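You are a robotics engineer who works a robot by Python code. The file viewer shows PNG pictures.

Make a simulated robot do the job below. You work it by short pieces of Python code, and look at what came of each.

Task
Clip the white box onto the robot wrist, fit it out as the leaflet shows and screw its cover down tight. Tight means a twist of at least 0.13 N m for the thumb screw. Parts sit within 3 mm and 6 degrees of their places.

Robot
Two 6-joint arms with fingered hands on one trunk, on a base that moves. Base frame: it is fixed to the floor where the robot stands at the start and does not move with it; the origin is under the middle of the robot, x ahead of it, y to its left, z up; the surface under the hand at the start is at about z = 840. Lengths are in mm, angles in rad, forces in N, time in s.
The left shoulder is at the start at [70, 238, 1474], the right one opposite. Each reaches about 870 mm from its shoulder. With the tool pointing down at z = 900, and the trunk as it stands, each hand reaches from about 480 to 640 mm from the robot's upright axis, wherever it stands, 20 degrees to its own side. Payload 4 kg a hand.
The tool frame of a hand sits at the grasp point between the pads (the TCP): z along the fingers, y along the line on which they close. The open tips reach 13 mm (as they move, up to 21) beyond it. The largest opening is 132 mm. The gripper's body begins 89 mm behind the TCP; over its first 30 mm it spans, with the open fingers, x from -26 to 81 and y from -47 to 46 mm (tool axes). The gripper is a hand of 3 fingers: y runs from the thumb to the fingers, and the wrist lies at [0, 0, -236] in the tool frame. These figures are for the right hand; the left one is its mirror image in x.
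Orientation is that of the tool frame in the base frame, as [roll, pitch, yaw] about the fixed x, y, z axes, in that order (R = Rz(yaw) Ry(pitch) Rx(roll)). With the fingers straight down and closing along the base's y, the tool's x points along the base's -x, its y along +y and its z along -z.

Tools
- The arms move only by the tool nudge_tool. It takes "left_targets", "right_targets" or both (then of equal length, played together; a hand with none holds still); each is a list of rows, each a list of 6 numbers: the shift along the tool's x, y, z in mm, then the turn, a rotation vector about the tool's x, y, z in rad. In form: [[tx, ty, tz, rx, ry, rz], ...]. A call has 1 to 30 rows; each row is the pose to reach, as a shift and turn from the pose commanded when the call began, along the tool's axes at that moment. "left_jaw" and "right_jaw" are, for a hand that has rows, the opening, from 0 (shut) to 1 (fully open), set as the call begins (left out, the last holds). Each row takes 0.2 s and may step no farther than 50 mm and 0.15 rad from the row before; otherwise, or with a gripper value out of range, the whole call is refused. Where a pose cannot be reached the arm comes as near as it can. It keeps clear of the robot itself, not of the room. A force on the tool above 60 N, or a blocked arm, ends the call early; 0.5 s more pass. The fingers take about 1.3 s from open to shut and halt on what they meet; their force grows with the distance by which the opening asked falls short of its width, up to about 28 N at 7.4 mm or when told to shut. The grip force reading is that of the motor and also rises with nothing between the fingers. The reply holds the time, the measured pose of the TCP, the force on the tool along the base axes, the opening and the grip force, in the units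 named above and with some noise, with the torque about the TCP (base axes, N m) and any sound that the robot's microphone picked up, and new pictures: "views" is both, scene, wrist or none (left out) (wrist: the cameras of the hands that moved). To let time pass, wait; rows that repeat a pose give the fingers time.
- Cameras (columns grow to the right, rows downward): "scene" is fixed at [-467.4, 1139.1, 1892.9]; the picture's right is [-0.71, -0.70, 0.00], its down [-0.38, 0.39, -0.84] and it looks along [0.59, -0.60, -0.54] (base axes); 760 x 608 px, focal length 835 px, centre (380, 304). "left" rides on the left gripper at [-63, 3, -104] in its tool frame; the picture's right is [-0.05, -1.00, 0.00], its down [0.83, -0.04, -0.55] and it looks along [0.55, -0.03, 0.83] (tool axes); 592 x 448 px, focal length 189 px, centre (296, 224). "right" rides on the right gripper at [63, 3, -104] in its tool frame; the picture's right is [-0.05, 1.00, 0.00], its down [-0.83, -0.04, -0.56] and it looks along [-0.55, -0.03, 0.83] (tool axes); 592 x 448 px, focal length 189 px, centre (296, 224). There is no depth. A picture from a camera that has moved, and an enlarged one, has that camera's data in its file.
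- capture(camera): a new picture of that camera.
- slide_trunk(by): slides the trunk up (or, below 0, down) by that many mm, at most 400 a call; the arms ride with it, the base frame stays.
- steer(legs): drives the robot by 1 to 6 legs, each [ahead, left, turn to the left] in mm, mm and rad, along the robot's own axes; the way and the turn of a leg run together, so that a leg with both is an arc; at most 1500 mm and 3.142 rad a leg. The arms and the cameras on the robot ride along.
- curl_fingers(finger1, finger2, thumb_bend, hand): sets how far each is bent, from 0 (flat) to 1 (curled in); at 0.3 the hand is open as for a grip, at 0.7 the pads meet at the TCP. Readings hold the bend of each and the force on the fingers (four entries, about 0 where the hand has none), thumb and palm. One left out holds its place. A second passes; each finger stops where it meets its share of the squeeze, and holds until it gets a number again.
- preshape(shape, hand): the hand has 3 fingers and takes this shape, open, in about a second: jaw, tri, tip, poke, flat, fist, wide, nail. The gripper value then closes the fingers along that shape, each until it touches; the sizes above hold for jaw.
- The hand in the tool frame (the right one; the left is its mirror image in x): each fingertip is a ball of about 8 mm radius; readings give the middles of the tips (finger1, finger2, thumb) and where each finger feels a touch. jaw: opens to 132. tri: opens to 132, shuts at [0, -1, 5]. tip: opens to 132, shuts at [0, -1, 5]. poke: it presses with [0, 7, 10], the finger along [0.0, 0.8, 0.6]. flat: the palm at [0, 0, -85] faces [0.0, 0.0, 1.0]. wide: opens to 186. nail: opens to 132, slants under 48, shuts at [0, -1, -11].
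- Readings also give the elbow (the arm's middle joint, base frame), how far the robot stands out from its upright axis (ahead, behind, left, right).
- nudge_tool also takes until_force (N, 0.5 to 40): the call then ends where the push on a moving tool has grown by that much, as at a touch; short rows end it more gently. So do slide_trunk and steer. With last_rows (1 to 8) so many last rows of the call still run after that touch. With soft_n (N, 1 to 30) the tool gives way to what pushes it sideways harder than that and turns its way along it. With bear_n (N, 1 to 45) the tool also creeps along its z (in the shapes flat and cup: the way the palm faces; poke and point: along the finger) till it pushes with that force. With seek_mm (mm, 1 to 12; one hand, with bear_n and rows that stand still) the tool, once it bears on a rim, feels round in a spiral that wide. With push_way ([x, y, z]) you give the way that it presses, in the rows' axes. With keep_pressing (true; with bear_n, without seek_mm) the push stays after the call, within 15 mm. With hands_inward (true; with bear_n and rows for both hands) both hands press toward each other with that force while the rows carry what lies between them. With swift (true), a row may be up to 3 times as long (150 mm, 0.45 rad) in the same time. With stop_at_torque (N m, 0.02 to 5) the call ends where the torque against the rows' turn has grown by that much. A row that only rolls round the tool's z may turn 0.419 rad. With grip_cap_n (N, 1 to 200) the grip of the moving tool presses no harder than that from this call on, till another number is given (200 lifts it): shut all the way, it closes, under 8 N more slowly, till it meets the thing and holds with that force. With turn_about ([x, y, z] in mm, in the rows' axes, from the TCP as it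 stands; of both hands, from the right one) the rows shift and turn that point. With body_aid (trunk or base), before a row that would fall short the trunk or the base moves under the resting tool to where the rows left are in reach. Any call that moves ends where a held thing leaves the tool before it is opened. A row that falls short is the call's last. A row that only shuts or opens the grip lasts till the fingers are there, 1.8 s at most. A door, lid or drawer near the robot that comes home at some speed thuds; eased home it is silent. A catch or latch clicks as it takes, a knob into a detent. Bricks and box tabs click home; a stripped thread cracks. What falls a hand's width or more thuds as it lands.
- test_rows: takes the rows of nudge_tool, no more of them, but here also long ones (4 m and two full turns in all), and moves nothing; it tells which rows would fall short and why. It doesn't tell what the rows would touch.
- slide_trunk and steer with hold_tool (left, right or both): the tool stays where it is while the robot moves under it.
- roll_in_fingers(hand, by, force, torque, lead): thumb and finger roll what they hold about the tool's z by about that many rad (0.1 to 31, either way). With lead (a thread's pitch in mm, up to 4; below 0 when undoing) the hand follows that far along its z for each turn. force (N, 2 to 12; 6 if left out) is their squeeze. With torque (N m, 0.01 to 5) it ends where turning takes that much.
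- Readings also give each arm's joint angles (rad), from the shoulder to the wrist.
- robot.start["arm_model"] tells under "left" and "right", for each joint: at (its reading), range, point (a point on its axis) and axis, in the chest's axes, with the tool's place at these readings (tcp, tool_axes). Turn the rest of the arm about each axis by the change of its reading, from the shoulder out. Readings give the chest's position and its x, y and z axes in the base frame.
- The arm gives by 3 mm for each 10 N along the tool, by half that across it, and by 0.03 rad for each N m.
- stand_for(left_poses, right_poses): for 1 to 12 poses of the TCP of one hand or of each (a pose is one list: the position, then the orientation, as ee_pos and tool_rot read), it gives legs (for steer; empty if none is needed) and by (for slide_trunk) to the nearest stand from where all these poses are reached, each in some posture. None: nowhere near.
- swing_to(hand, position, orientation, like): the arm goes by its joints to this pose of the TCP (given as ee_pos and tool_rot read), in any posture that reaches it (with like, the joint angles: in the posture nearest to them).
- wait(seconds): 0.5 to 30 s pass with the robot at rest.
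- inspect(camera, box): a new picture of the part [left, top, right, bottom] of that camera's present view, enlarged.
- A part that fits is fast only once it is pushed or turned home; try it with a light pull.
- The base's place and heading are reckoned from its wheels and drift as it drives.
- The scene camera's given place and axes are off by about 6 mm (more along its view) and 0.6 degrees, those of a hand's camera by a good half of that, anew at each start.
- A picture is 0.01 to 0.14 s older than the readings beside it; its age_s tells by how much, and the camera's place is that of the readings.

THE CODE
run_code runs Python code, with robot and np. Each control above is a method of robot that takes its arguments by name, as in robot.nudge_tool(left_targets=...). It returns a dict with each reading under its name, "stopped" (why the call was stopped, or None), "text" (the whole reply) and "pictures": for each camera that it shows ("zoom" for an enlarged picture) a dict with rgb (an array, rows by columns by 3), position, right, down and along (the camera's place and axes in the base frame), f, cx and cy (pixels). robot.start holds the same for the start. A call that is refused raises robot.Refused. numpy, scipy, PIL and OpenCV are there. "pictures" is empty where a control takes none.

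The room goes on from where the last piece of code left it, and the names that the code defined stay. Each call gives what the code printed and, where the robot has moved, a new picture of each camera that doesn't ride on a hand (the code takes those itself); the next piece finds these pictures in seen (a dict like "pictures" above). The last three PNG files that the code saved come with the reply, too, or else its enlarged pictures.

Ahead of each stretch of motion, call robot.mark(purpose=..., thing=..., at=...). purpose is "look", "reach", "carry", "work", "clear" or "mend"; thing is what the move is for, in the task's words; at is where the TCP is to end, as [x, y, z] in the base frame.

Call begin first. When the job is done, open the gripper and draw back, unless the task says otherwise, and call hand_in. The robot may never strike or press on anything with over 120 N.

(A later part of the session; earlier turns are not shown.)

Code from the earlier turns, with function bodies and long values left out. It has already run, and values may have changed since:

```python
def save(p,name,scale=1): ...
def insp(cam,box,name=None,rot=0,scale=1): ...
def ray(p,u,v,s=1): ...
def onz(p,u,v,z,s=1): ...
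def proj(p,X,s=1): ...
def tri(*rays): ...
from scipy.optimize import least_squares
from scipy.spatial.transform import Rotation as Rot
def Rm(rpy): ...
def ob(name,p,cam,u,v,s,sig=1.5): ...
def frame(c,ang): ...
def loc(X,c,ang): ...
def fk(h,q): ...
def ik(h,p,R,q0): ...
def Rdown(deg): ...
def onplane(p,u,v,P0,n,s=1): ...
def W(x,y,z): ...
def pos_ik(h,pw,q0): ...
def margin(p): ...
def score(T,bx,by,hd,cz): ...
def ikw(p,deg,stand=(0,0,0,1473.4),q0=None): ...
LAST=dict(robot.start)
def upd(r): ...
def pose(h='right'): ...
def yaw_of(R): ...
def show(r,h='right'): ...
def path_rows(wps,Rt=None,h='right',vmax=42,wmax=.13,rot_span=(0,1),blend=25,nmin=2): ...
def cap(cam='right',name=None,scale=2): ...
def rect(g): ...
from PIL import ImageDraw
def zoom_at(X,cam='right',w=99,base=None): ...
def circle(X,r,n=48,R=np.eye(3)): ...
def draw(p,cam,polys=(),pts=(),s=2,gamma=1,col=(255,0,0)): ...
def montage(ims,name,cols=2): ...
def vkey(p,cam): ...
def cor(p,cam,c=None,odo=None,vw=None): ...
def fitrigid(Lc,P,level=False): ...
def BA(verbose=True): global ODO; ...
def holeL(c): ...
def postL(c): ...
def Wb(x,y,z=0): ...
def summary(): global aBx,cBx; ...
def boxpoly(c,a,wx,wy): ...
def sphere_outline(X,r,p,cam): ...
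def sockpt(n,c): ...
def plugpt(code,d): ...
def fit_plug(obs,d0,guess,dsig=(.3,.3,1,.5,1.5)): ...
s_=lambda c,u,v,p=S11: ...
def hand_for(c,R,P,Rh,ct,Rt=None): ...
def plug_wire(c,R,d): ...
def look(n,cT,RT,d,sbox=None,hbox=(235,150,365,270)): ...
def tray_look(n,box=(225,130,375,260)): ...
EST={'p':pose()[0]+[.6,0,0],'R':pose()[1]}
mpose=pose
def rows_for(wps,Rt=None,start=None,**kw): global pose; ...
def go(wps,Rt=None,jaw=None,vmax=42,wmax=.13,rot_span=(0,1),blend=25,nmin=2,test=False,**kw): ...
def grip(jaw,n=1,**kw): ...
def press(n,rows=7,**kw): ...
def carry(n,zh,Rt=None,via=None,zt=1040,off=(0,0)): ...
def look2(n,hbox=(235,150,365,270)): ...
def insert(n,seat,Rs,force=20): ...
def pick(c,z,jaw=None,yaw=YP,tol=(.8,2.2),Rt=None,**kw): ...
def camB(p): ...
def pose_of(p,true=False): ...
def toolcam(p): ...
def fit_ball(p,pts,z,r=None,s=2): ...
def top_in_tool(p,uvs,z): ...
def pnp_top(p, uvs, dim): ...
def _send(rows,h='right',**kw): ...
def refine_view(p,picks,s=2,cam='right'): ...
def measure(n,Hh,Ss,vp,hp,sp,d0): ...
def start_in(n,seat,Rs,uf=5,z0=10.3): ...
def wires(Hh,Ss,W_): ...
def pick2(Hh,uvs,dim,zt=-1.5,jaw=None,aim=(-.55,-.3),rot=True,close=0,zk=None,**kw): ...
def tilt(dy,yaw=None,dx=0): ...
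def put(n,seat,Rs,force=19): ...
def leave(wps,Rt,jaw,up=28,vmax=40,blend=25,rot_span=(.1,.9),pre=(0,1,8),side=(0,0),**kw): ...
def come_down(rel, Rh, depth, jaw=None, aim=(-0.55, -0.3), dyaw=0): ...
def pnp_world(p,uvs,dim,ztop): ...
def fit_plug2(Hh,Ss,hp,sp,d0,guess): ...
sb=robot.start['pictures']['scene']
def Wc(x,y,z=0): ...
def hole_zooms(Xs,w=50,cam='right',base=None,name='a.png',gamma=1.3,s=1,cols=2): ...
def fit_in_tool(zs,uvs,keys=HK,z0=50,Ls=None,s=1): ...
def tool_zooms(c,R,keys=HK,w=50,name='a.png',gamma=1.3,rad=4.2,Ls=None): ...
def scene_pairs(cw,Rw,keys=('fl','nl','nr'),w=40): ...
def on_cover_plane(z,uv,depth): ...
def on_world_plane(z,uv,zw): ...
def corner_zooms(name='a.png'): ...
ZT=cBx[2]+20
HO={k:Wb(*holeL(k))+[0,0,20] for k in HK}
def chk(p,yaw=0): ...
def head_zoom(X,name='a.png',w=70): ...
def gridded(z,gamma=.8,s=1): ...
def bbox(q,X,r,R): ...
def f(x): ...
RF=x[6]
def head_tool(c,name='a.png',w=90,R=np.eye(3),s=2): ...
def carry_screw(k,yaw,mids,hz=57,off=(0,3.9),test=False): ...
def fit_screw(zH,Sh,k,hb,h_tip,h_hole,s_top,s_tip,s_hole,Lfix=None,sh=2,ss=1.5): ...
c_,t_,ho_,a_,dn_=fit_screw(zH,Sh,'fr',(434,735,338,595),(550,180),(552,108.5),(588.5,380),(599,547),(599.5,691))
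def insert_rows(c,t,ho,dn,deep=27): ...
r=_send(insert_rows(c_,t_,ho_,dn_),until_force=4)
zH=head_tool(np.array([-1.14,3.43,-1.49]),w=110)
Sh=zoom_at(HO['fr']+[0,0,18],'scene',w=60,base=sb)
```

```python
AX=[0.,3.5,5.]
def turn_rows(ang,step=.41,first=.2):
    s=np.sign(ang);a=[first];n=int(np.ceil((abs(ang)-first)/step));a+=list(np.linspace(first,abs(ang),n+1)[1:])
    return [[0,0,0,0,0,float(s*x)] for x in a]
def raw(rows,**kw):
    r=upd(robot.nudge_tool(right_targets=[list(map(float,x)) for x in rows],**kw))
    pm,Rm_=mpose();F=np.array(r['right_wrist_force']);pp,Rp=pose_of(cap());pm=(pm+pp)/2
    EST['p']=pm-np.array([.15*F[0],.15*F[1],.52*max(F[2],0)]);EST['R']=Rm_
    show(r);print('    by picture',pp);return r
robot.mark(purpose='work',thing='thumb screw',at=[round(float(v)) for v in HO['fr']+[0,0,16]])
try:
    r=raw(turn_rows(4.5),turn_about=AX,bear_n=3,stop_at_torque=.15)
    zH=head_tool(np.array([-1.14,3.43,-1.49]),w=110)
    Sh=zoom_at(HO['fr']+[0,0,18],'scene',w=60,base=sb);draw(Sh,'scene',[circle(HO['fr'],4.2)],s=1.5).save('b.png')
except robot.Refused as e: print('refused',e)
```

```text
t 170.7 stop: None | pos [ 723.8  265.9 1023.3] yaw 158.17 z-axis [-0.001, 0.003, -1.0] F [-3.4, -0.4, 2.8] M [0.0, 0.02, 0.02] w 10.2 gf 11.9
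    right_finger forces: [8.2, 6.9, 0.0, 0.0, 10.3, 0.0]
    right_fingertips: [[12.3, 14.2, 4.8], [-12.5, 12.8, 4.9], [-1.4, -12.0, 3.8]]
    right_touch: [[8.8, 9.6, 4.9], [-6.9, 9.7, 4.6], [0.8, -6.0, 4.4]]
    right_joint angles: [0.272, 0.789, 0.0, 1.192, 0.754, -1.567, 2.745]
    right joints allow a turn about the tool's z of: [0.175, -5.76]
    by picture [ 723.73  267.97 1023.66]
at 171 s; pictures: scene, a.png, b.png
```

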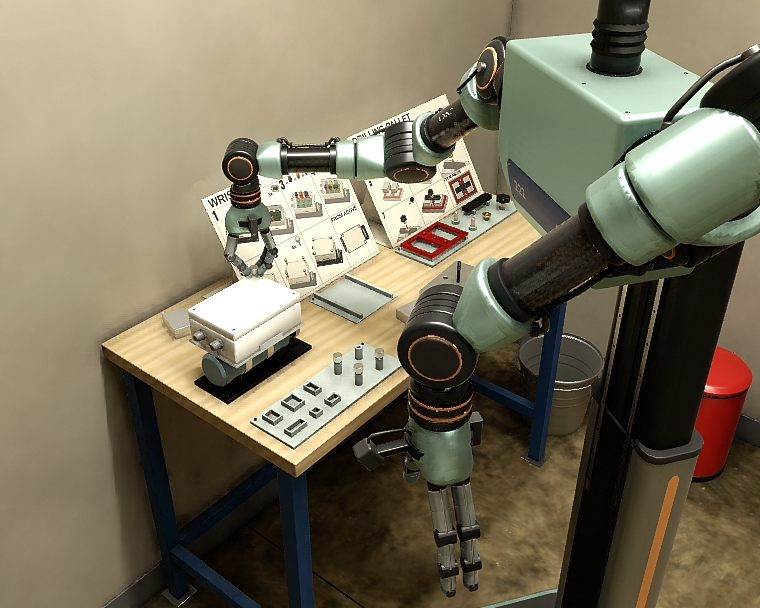

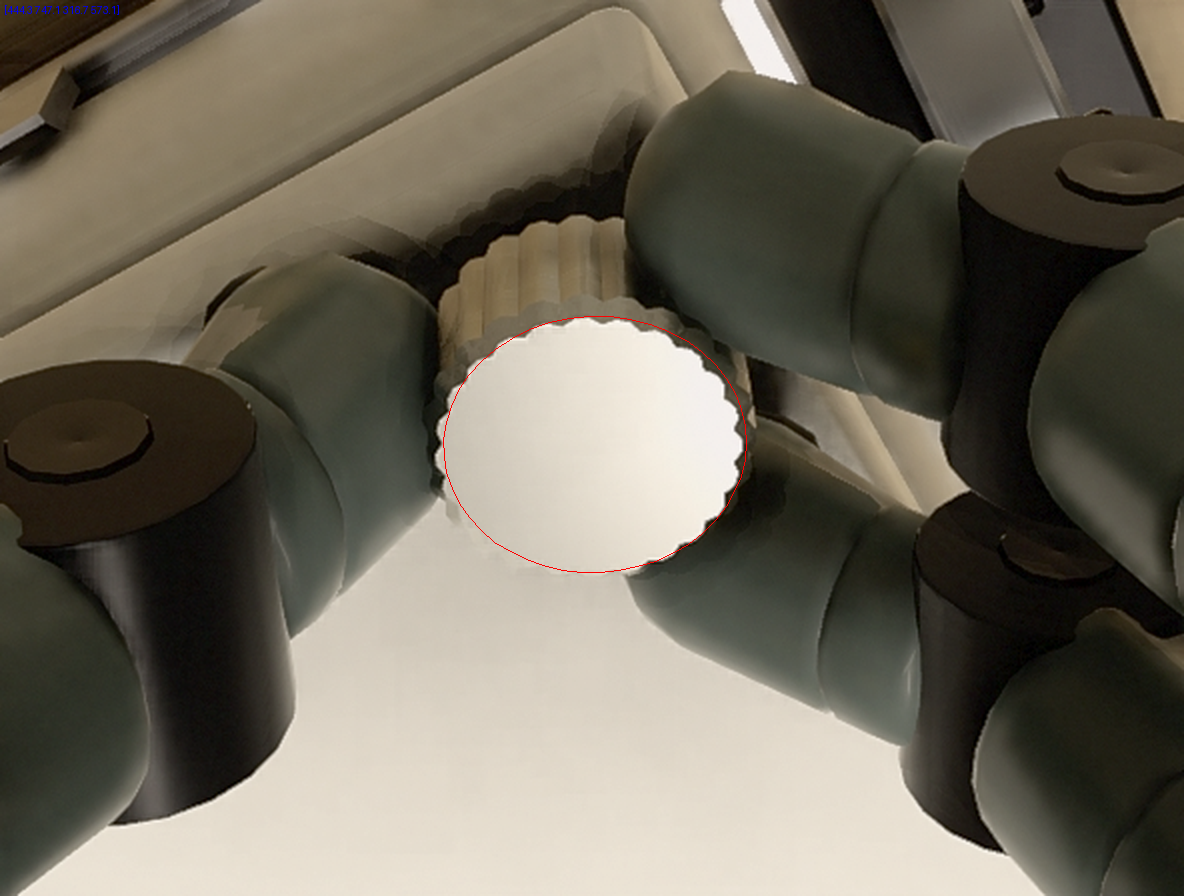

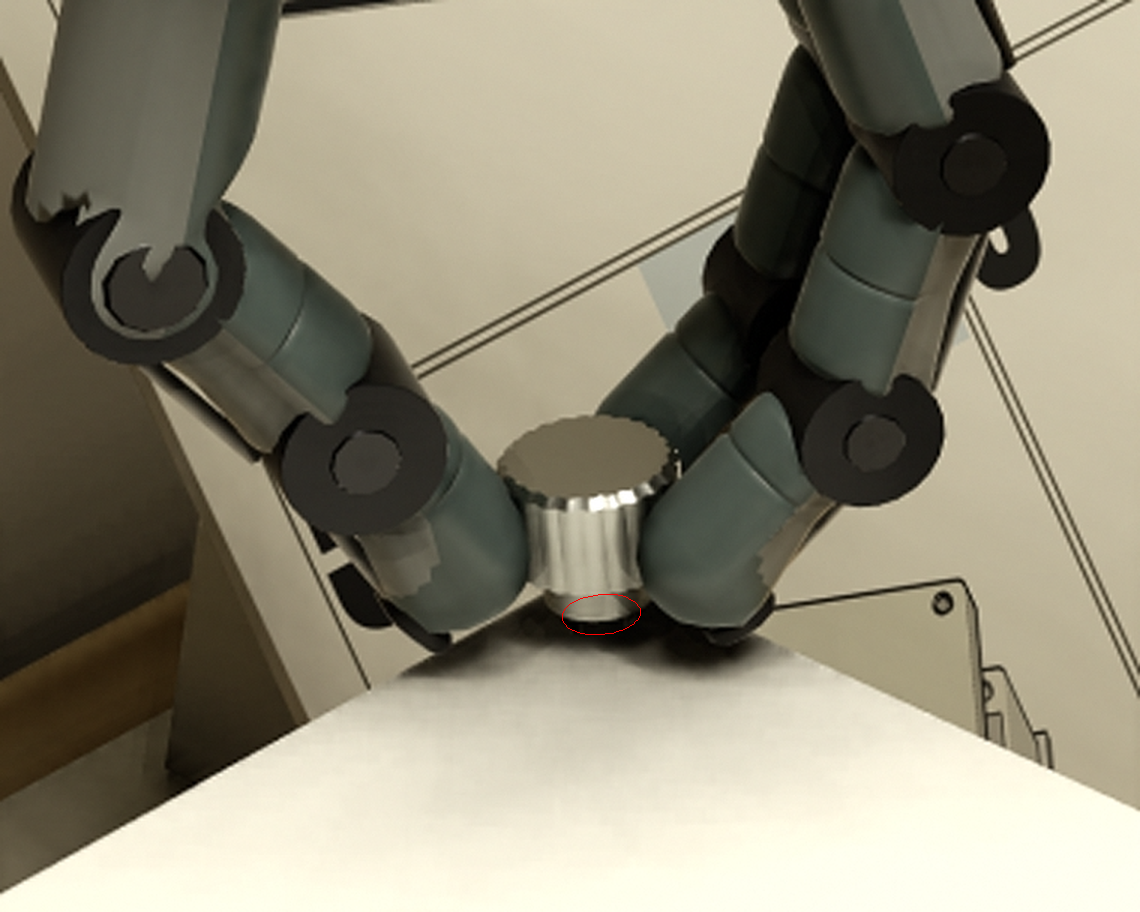

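```python
def wind_back(to=-2.82,dz=0,lat=(0,0),jaw=.19):
    F=np.array(LAST['right_wrist_force']);R=mpose()[1]
    sh=np.array([.15*F[0]+lat[0],.15*F[1]+lat[1],.52*F[2]+dz])@R
    ang=to-LAST['right_joint angles'][6]
    rows=turn_rows(ang,first=.04)
    rows=[np.r_[sh,x[3:]] for x in rows]
    return raw(rows,turn_about=AX,right_jaw=jaw)
def stroke(to=2.82,tq=.15,step=.41,**kw):
    ang=to-LAST['right_joint angles'][6]
    rows=[[0,0,0,0,0,.002],[0,0,0,0,0,.01]]+turn_rows(ang,step=step,first=.15)
    return raw(rows,turn_about=AX,bear_n=3,stop_at_torque=tq,right_jaw=0.,**kw)
def see_screw(k,c=(-.55,3.3,-1.5)):
    global zH,Sh
    zH=head_tool(np.array(c),w=110,s=1.5)
    Sh=zoom_at(HO[k]+[0,0,14],'scene',w=40,base=sb)
    im=draw(Sh,'scene',[circle(HO[k]+[0,0,17],RF),circle(HO[k],6)],s=1.5,gamma=.8)
    ImageDraw.Draw(im).text((4,4),str(np.round(bbox(cor(Sh,'scene'),HO[k]+[0,0,17],RF,np.eye(3))*1.5,1)),fill=(0,0,255));im.save('b.png')
try:
    r=wind_back();see_screw('fr')
except robot.Refused as e: print('refused',e)
```

```text
t 174.2 stop: None | pos [ 726.5  263.8 1022.6] yaw 117.09 z-axis [0.0, 0.001, -1.0] F [-0.3, -1.4, 0.6] M [0.01, 0.03, 0.01] w 25.2 gf 0.0
    right_finger forces: [0.0, 0.0, 0.0, 0.0, 0.0, 0.0]
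    right_fingertips: [[12.0, 20.5, 4.8], [-12.3, 21.4, 4.4], [-0.5, -21.3, 3.8]]
    right_joint angles: [0.271, 0.794, 0.0, 1.19, 0.759, -1.566, -2.827]
    right joints allow a turn about the tool's z of: [5.76, -0.175]
    by picture [ 726.56  264.93 1023.88]
at 174 s; pictures: scene, a.png, b.png
```

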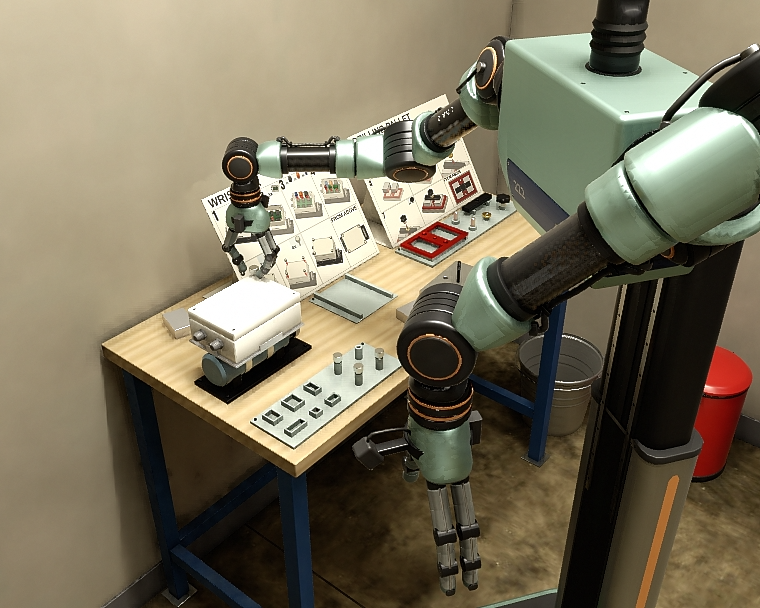

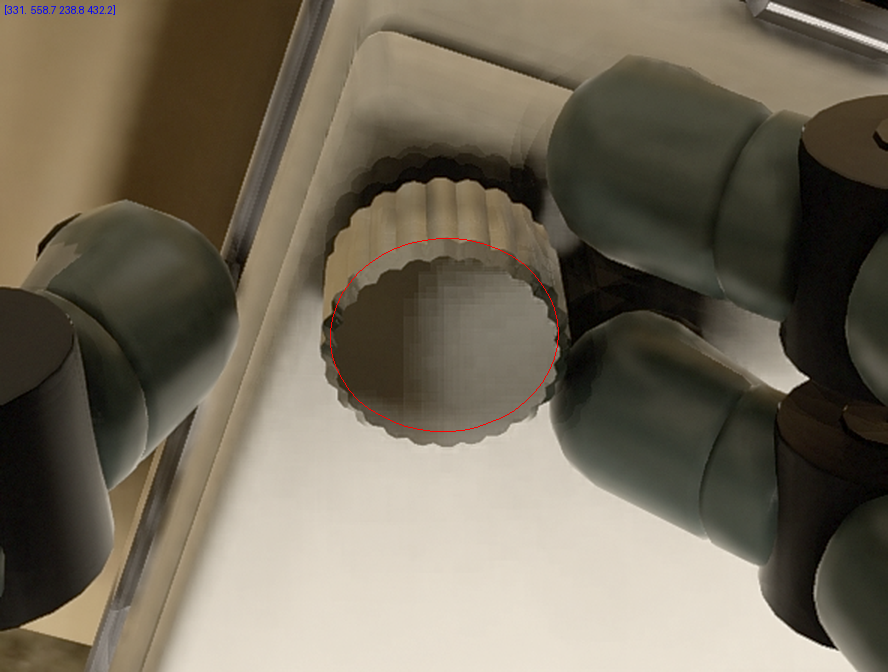

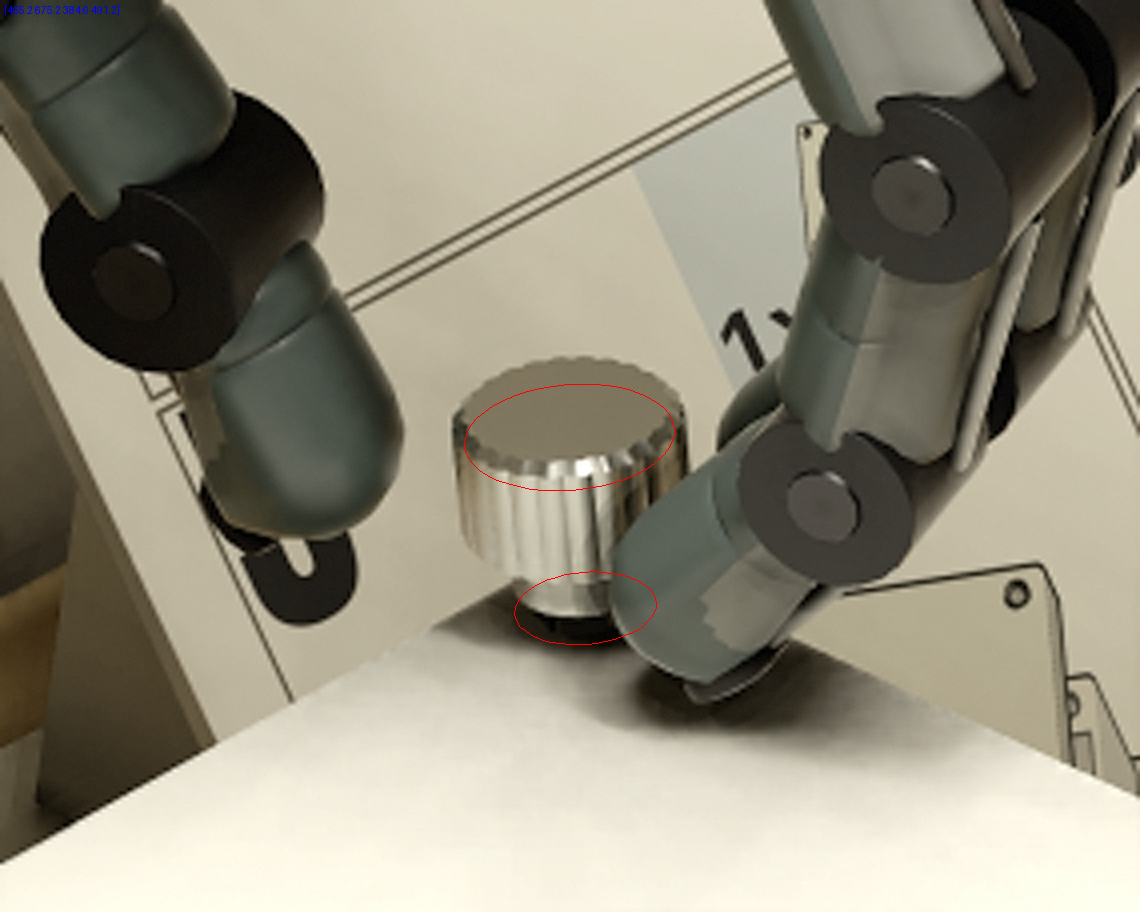

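```python
def head_fit(hb,z,s=1.5):
    r=least_squares(lambda x:np.r_[(bbox(toolcam(zH),x,RF,np.eye(3))*s-hb)/1.5,(x[2]-z)/.6],[-1,3.4,z]);print('head in tool',r.x,np.round(r.fun,1));return r.x
REFH=np.array([-1.0,3.45,-1.4])
def stroke(to=2.82,tq=.15,step=.41,sh=(0,0,0),**kw):
    ang=to-LAST['right_joint angles'][6]
    rows=[[0,0,0,0,0,.002],[0,0,0,0,0,.01]]+turn_rows(ang,step=step,first=.15)
    rows=[np.r_[sh,x[3:]] for x in rows]
    return raw(rows,turn_about=AX,bear_n=3,stop_at_torque=tq,right_jaw=0.,**kw)
hc=head_fit((331,560,257,446),-1.1)
r=stroke(sh=(hc[0]-REFH[0],hc[1]-REFH[1],0));see_screw('fr')
```

```text
head in tool [-2.08  3.3  -1.41] [ 1.  -1.  -0.5  0.5 -0.5]
t 179.3 stop: None | pos [ 722.6  265.8 1022. ] yaw 153.30 z-axis [0.003, -0.001, -1.0] F [-0.3, -0.5, 4.1] M [-0.01, 0.01, 0.06] w 10.8 gf 12.0
    right_finger forces: [8.9, 4.8, 0.0, 0.1, 10.8, 0.0]
    right_fingertips: [[11.9, 15.4, 5.2], [-11.2, 12.5, 5.1], [0.2, -12.8, 4.3]]
    right_touch: [[8.0, 10.1, 4.5], [-7.3, 10.1, 5.0], [1.2, -6.5, 3.9]]
    right_joint angles: [0.271, 0.784, 0.0, 1.194, 0.745, -1.564, 2.829]
    right joints allow a turn about the tool's z of: [0.175, -5.76]
    by picture [ 722.63  266.31 1020.64]
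at 179 s; pictures: scene, a.png, b.png
```

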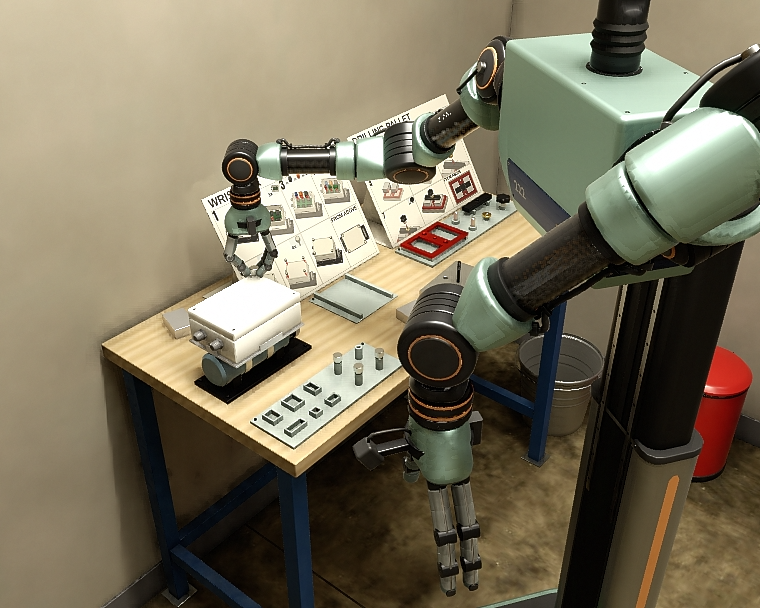

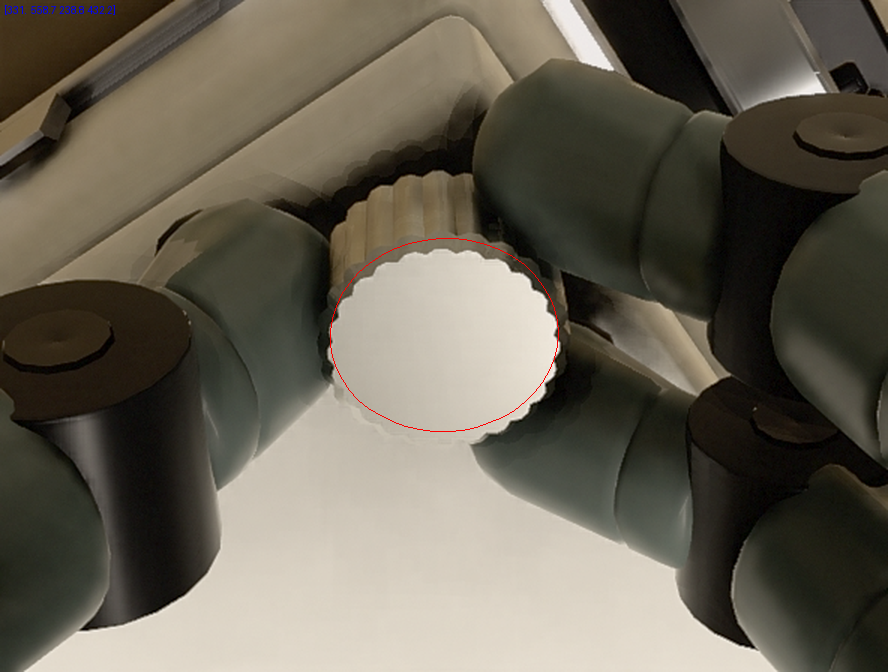

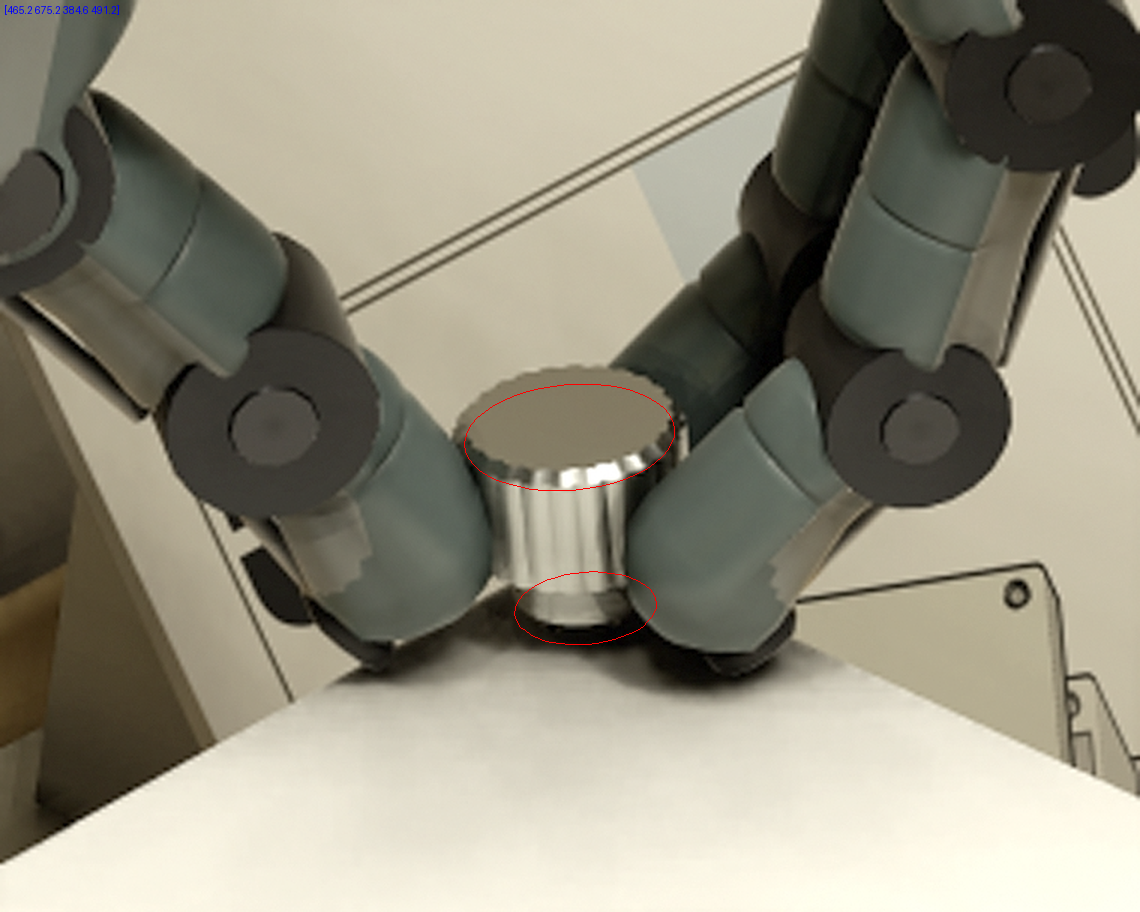

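```python
r=wind_back(dz=1.2);see_screw('fr')
import shutil;shutil.copy('a.png','c.png')
r=stroke();see_screw('fr')
```

```text
t 182.7 stop: None | pos [ 724.7  265.1 1023.9] yaw 117.66 z-axis [-0.001, -0.001, -1.0] F [-0.5, 1.0, 0.0] M [-0.01, -0.03, -0.03] w 24.3 gf 0.1
    right_finger forces: [0.0, 0.1, 0.1, 0.0, 0.0, 0.0]
    right_fingertips: [[12.2, 20.3, 5.8], [-12.3, 20.8, 4.6], [-0.3, -20.9, 3.9]]
    right_joint angles: [0.276, 0.789, 0.0, 1.19, 0.754, -1.571, -2.833]
    right joints allow a turn about the tool's z of: [5.76, -0.175]
    by picture [ 725.36  264.62 1024.94]
t 187.5 stop: None | pos [ 721.8  266.4 1020.8] yaw 152.90 z-axis [0.002, -0.004, -1.0] F [-2.4, -2.7, 2.1] M [-0.01, 0.02, 0.03] w 11.7 gf 11.8
    right_finger forces: [9.2, 5.3, 0.1, 0.0, 9.9, 0.0]
    right_fingertips: [[12.1, 14.7, 4.9], [-12.0, 11.6, 3.9], [0.0, -11.3, 3.0]]
    right_touch: [[8.0, 10.4, 4.6], [-6.8, 9.2, 4.3], [1.2, -5.8, 2.7]]
    right_joint angles: [0.274, 0.78, 0.0, 1.192, 0.74, -1.567, 2.836]
    right joints allow a turn about the tool's z of: [0.175, -5.76]
    by picture [ 722.88  266.48 1021.04]
at 188 s; pictures: scene, c.png, a.png, b.png
```

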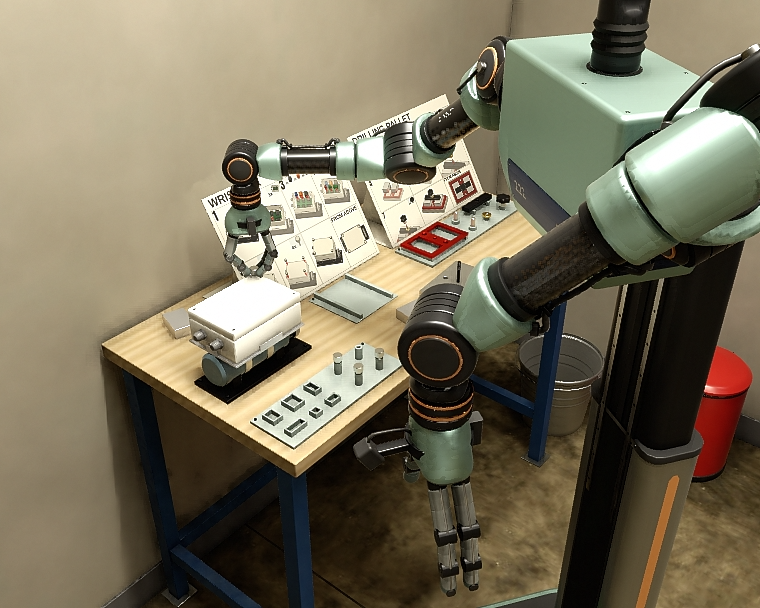

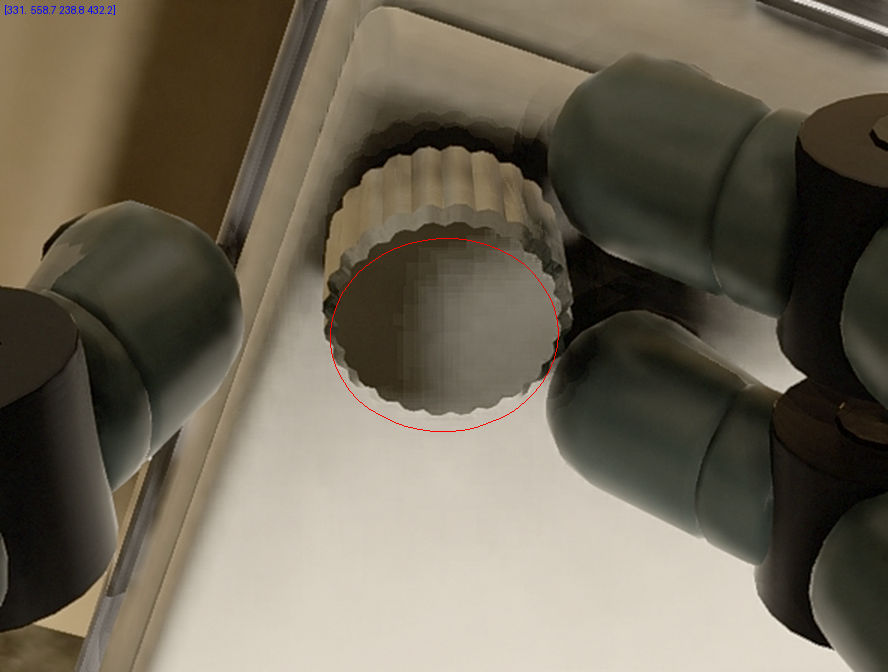

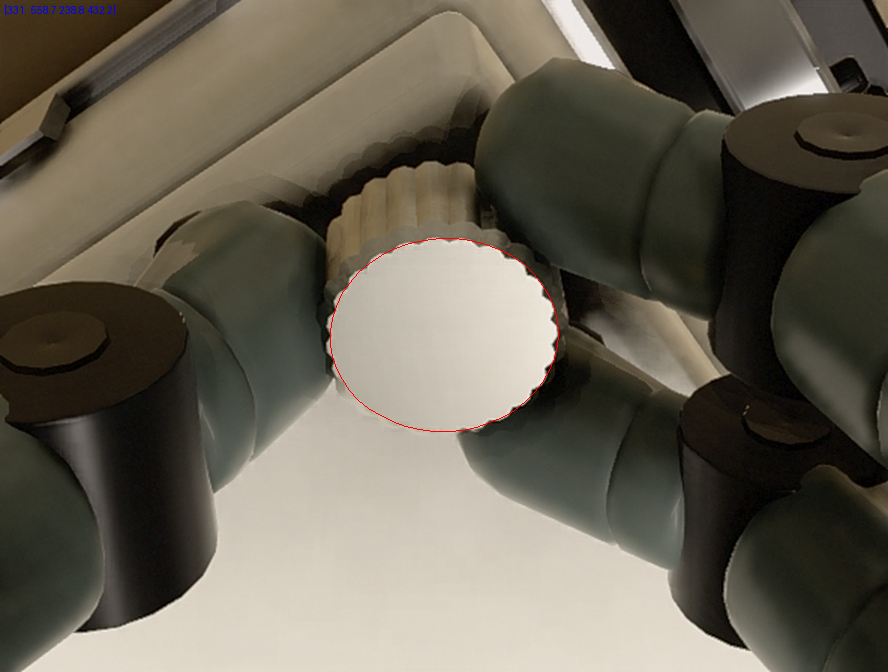

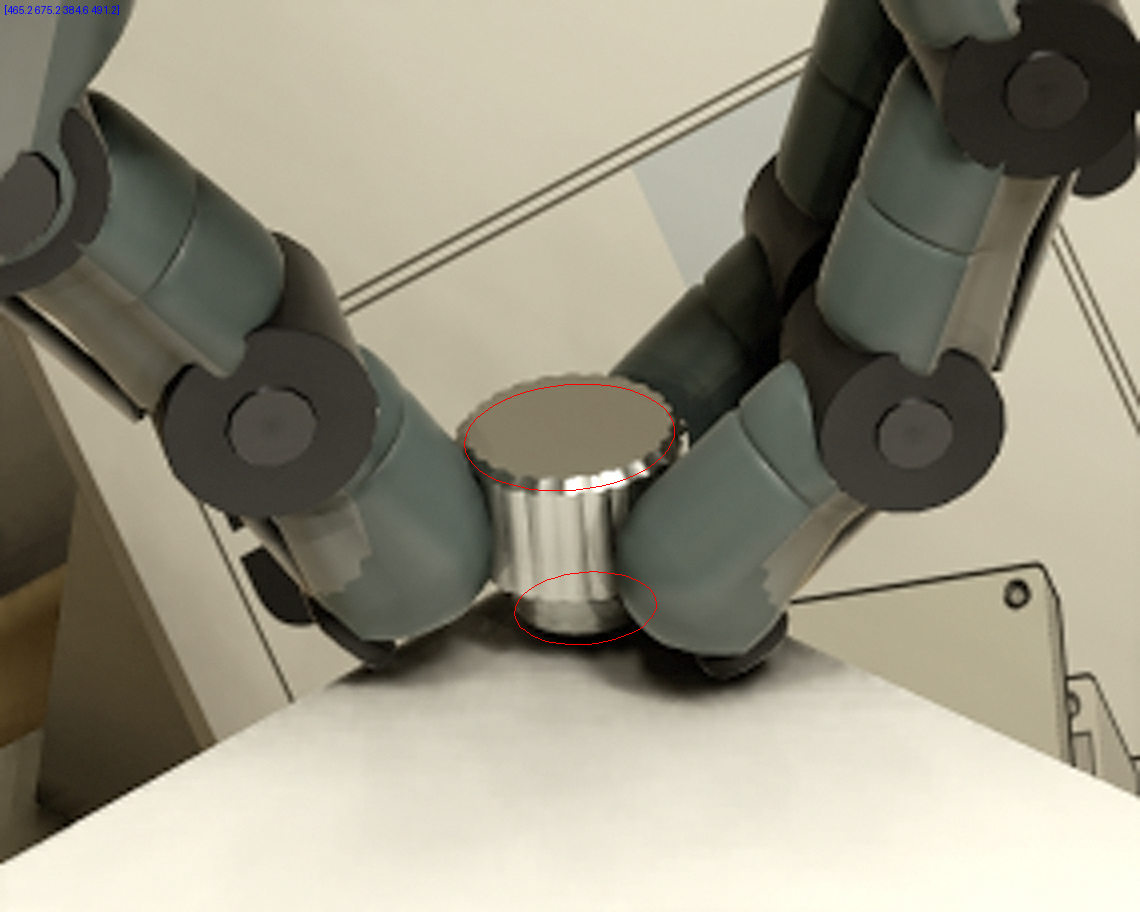

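```python
def stroke(to=2.82,tq=.15,step=.41,sh=(0,0,0),**kw):
    ang=to-LAST['right_joint angles'][6]
    rows=[[0,0,0,0,0,.002],[0,0,0,0,0,.01]]+turn_rows(ang,step=step,first=.15)
    rows=[np.r_[sh,x[3:]] for x in rows]
    return raw(rows,turn_about=AX,stop_at_torque=tq,right_jaw=0.,**kw)
r=wind_back(dz=.8);see_screw('fr');shutil.copy('a.png','c.png')
r=stroke();see_screw('fr')
```

```text
t 191.0 stop: None | pos [ 724.6  265.3 1022.3] yaw 117.32 z-axis [0.001, -0.003, -1.0] F [0.6, 0.6, -0.1] M [-0.04, -0.01, -0.01] w 25.9 gf 0.1
    right_finger forces: [0.1, 0.1, 0.0, 0.0, 0.1, 0.0]
    right_fingertips: [[12.4, 21.5, 5.8], [-12.5, 21.1, 5.1], [0.1, -22.0, 3.1]]
    right_joint angles: [0.274, 0.787, 0.0, 1.19, 0.749, -1.567, -2.827]
    right joints allow a turn about the tool's z of: [5.76, -0.175]
    by picture [ 725.42  265.87 1021.81]
t 194.9 stop: None | pos [ 721.8  266.3 1021.7] yaw 153.76 z-axis [-0.007, -0.004, -1.0] F [-2.6, -1.4, 1.0] M [-0.04, 0.02, 0.04] w 12.7 gf 12.4
    right_finger forces: [6.4, 5.7, 0.0, 0.1, 7.4, 0.0]
    right_fingertips: [[12.2, 16.2, 4.6], [-12.2, 11.1, 4.6], [0.0, -13.0, 3.0]]
    right_touch: [[7.7, 10.0, 5.6], [-7.3, 8.2, 5.3], [-0.1, -6.0, 2.7]]
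    right_joint angles: [0.279, 0.782, 0.0, 1.185, 0.745, -1.574, 2.819]
    right joints allow a turn about the tool's z of: [0.175, -5.76]
    by picture [ 722.08  266.15 1021.48]
at 195 s; pictures: scene, c.png, a.png, b.png
```

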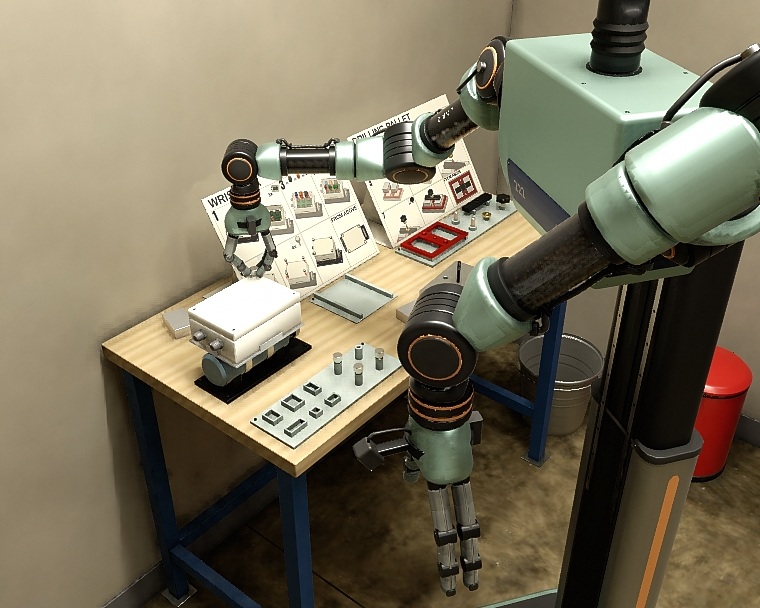

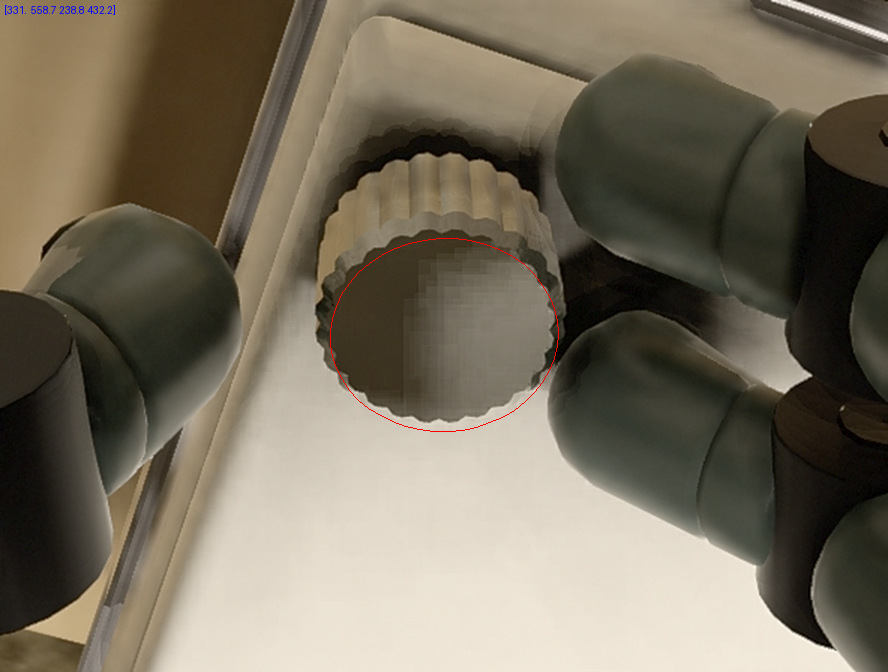

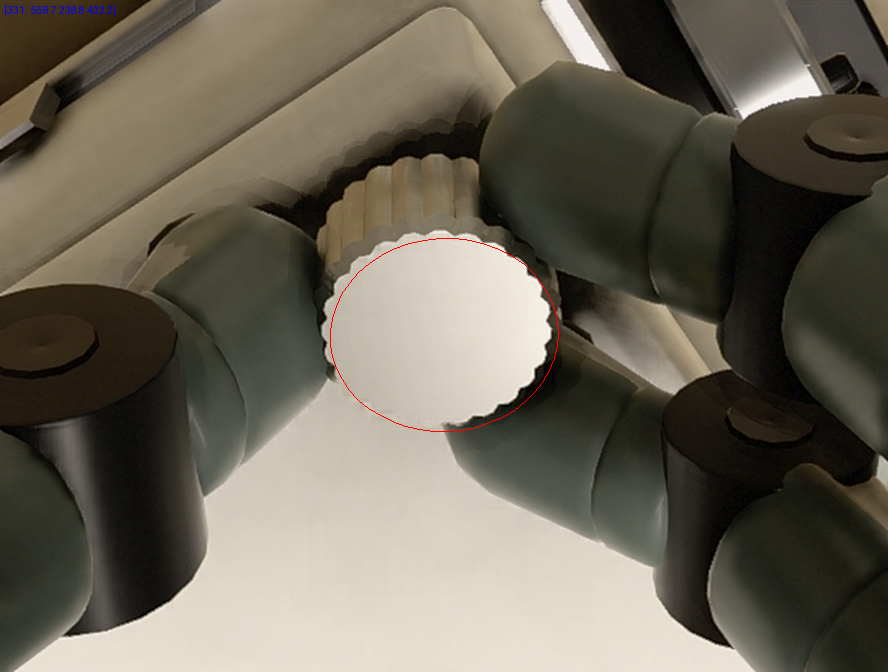

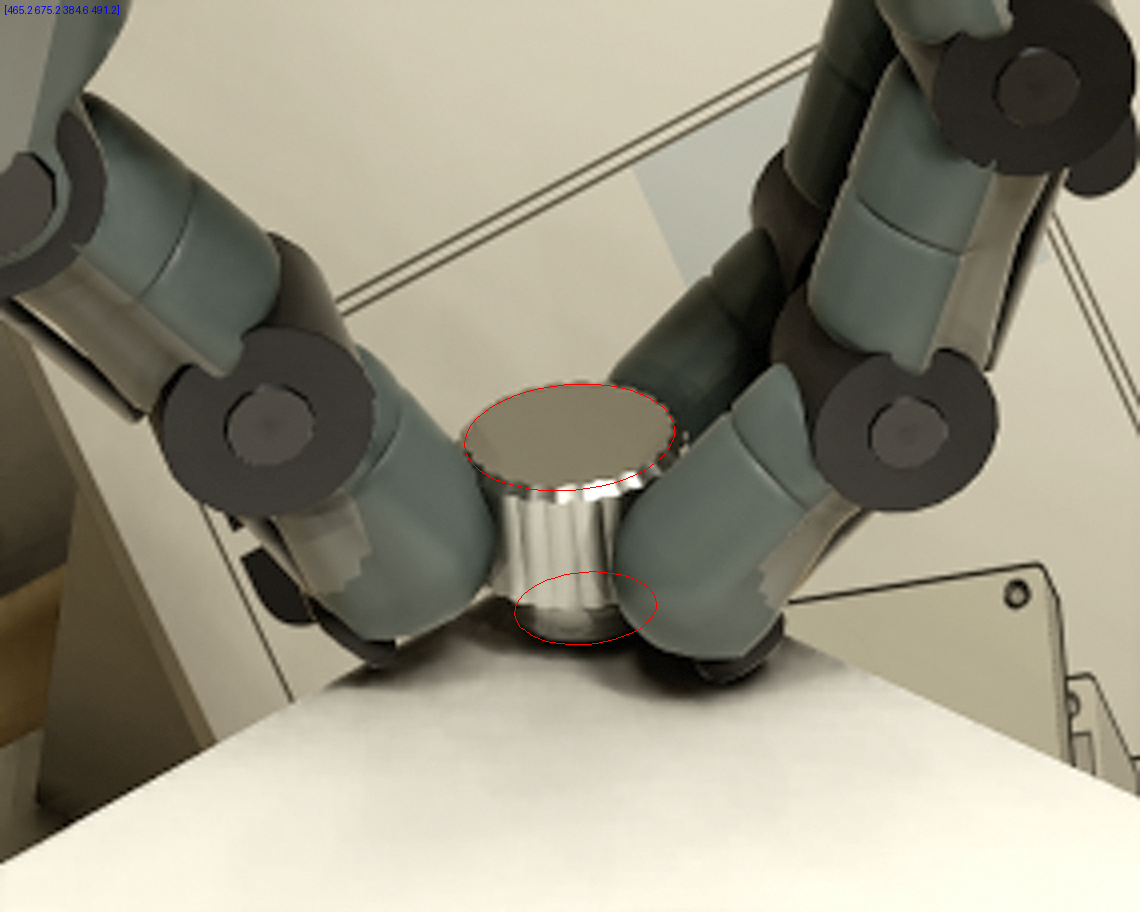

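```python
r=wind_back(dz=.9);see_screw('fr')
```

```text
t 198.4 stop: None | pos [ 723.9  263.9 1024.6] yaw 117.03 z-axis [-0.0, 0.004, -1.0] F [0.1, 0.7, -0.1] M [-0.02, 0.0, -0.03] w 24.8 gf 0.0
    right_finger forces: [0.0, 0.0, 0.0, 0.0, 0.0, 0.0]
    right_fingertips: [[12.1, 20.3, 5.0], [-11.7, 21.6, 5.3], [-0.1, -21.1, 5.0]]
    right_joint angles: [0.267, 0.794, 0.0, 1.197, 0.761, -1.566, -2.819]
    right joints allow a turn about the tool's z of: [5.76, -0.175]
    by picture [ 724.36  265.07 1022.52]
at 198 s; pictures: scene, a.png, b.png
```

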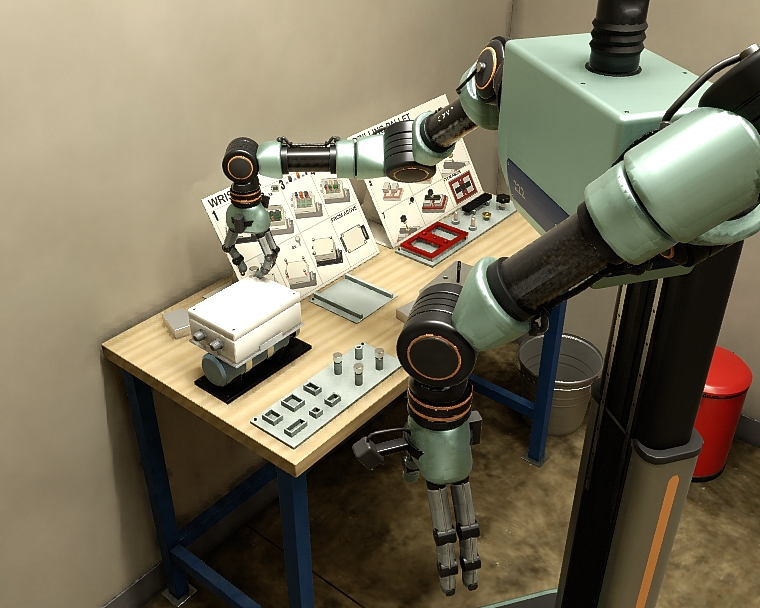

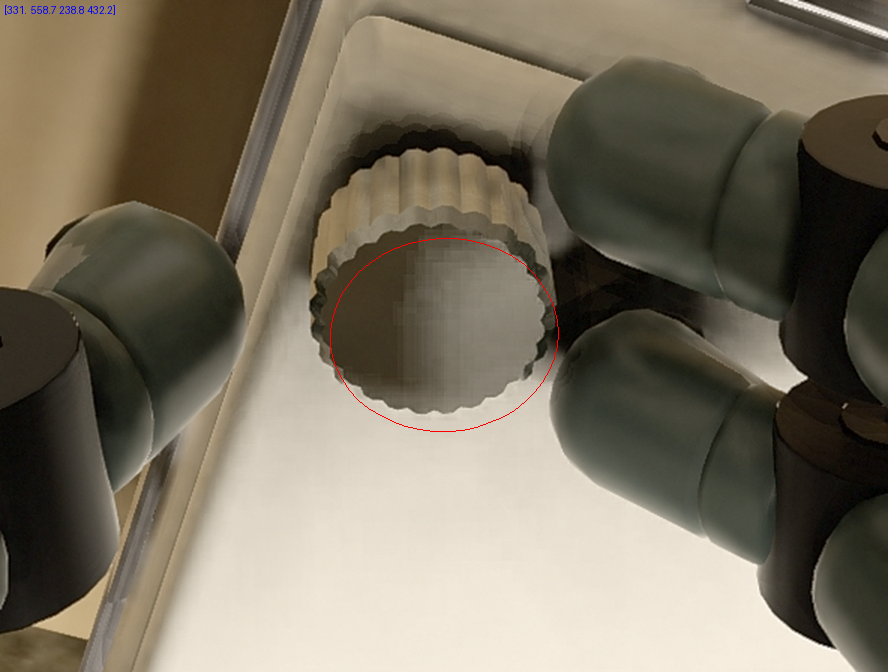

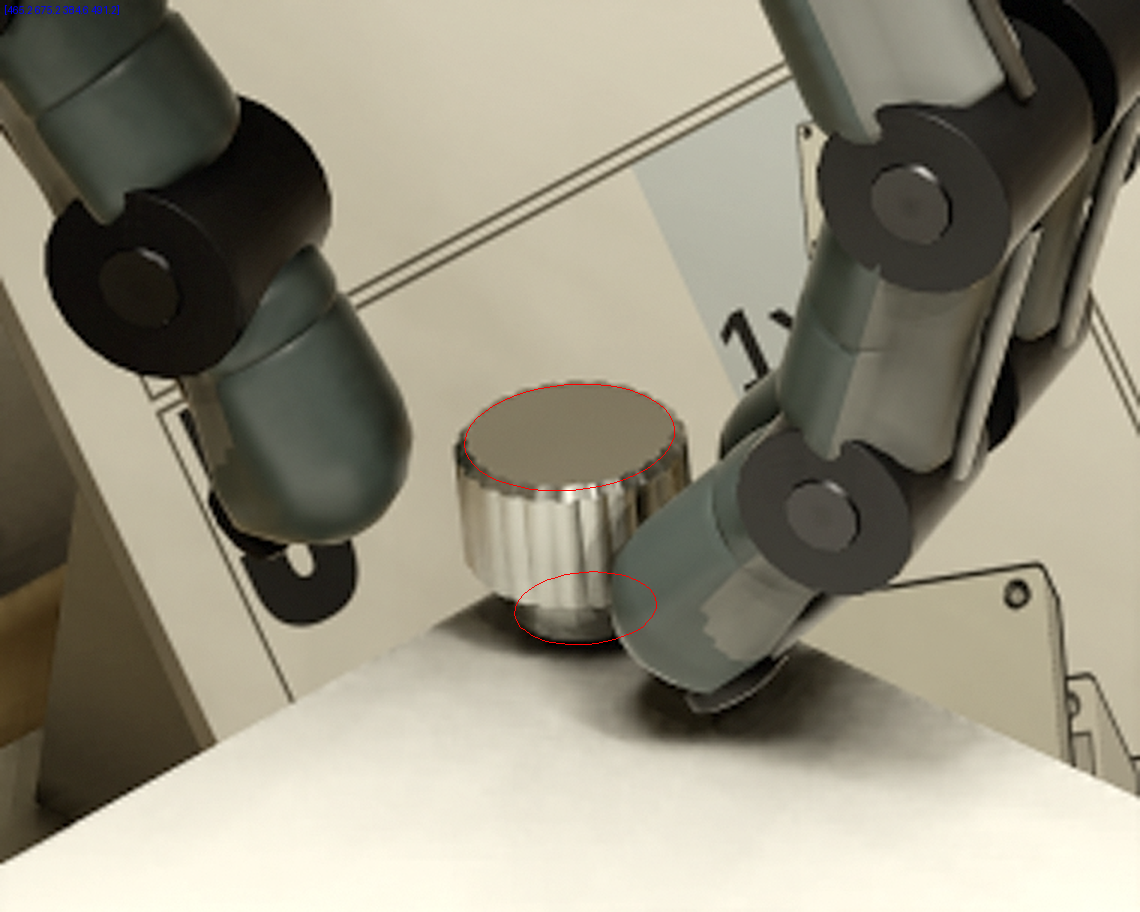

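```python
hc=head_fit((321,546,224,413),.7)
r=stroke(step=.25,tq=.16,sh=(hc[0]-REFH[0],hc[1]-REFH[1],0));see_screw('fr')
```

```text
head in tool [-0.44  2.47  0.92] [ 0.3 -0.3 -0.8  0.9  0.4]
t 203.8 stop: None | pos [ 725.   265.9 1023.6] yaw 153.82 z-axis [-0.002, -0.003, -1.0] F [-2.9, -1.6, -1.2] M [-0.02, 0.0, 0.02] w 10.0 gf 11.6
    right_finger forces: [7.3, 6.2, 0.1, 0.0, 9.1, 0.1]
    right_fingertips: [[12.3, 14.2, 4.9], [-12.5, 14.3, 4.7], [-0.4, -11.7, 4.5]]
    right_touch: [[7.9, 9.8, 4.4], [-7.0, 9.3, 5.5], [0.9, -6.0, 4.5]]
    right_joint angles: [0.278, 0.785, 0.0, 1.187, 0.75, -1.573, 2.82]
    right joints allow a turn about the tool's z of: [0.175, -5.76]
    by picture [ 724.38  266.11 1022.13]
at 204 s; pictures: scene, a.png, b.png
```

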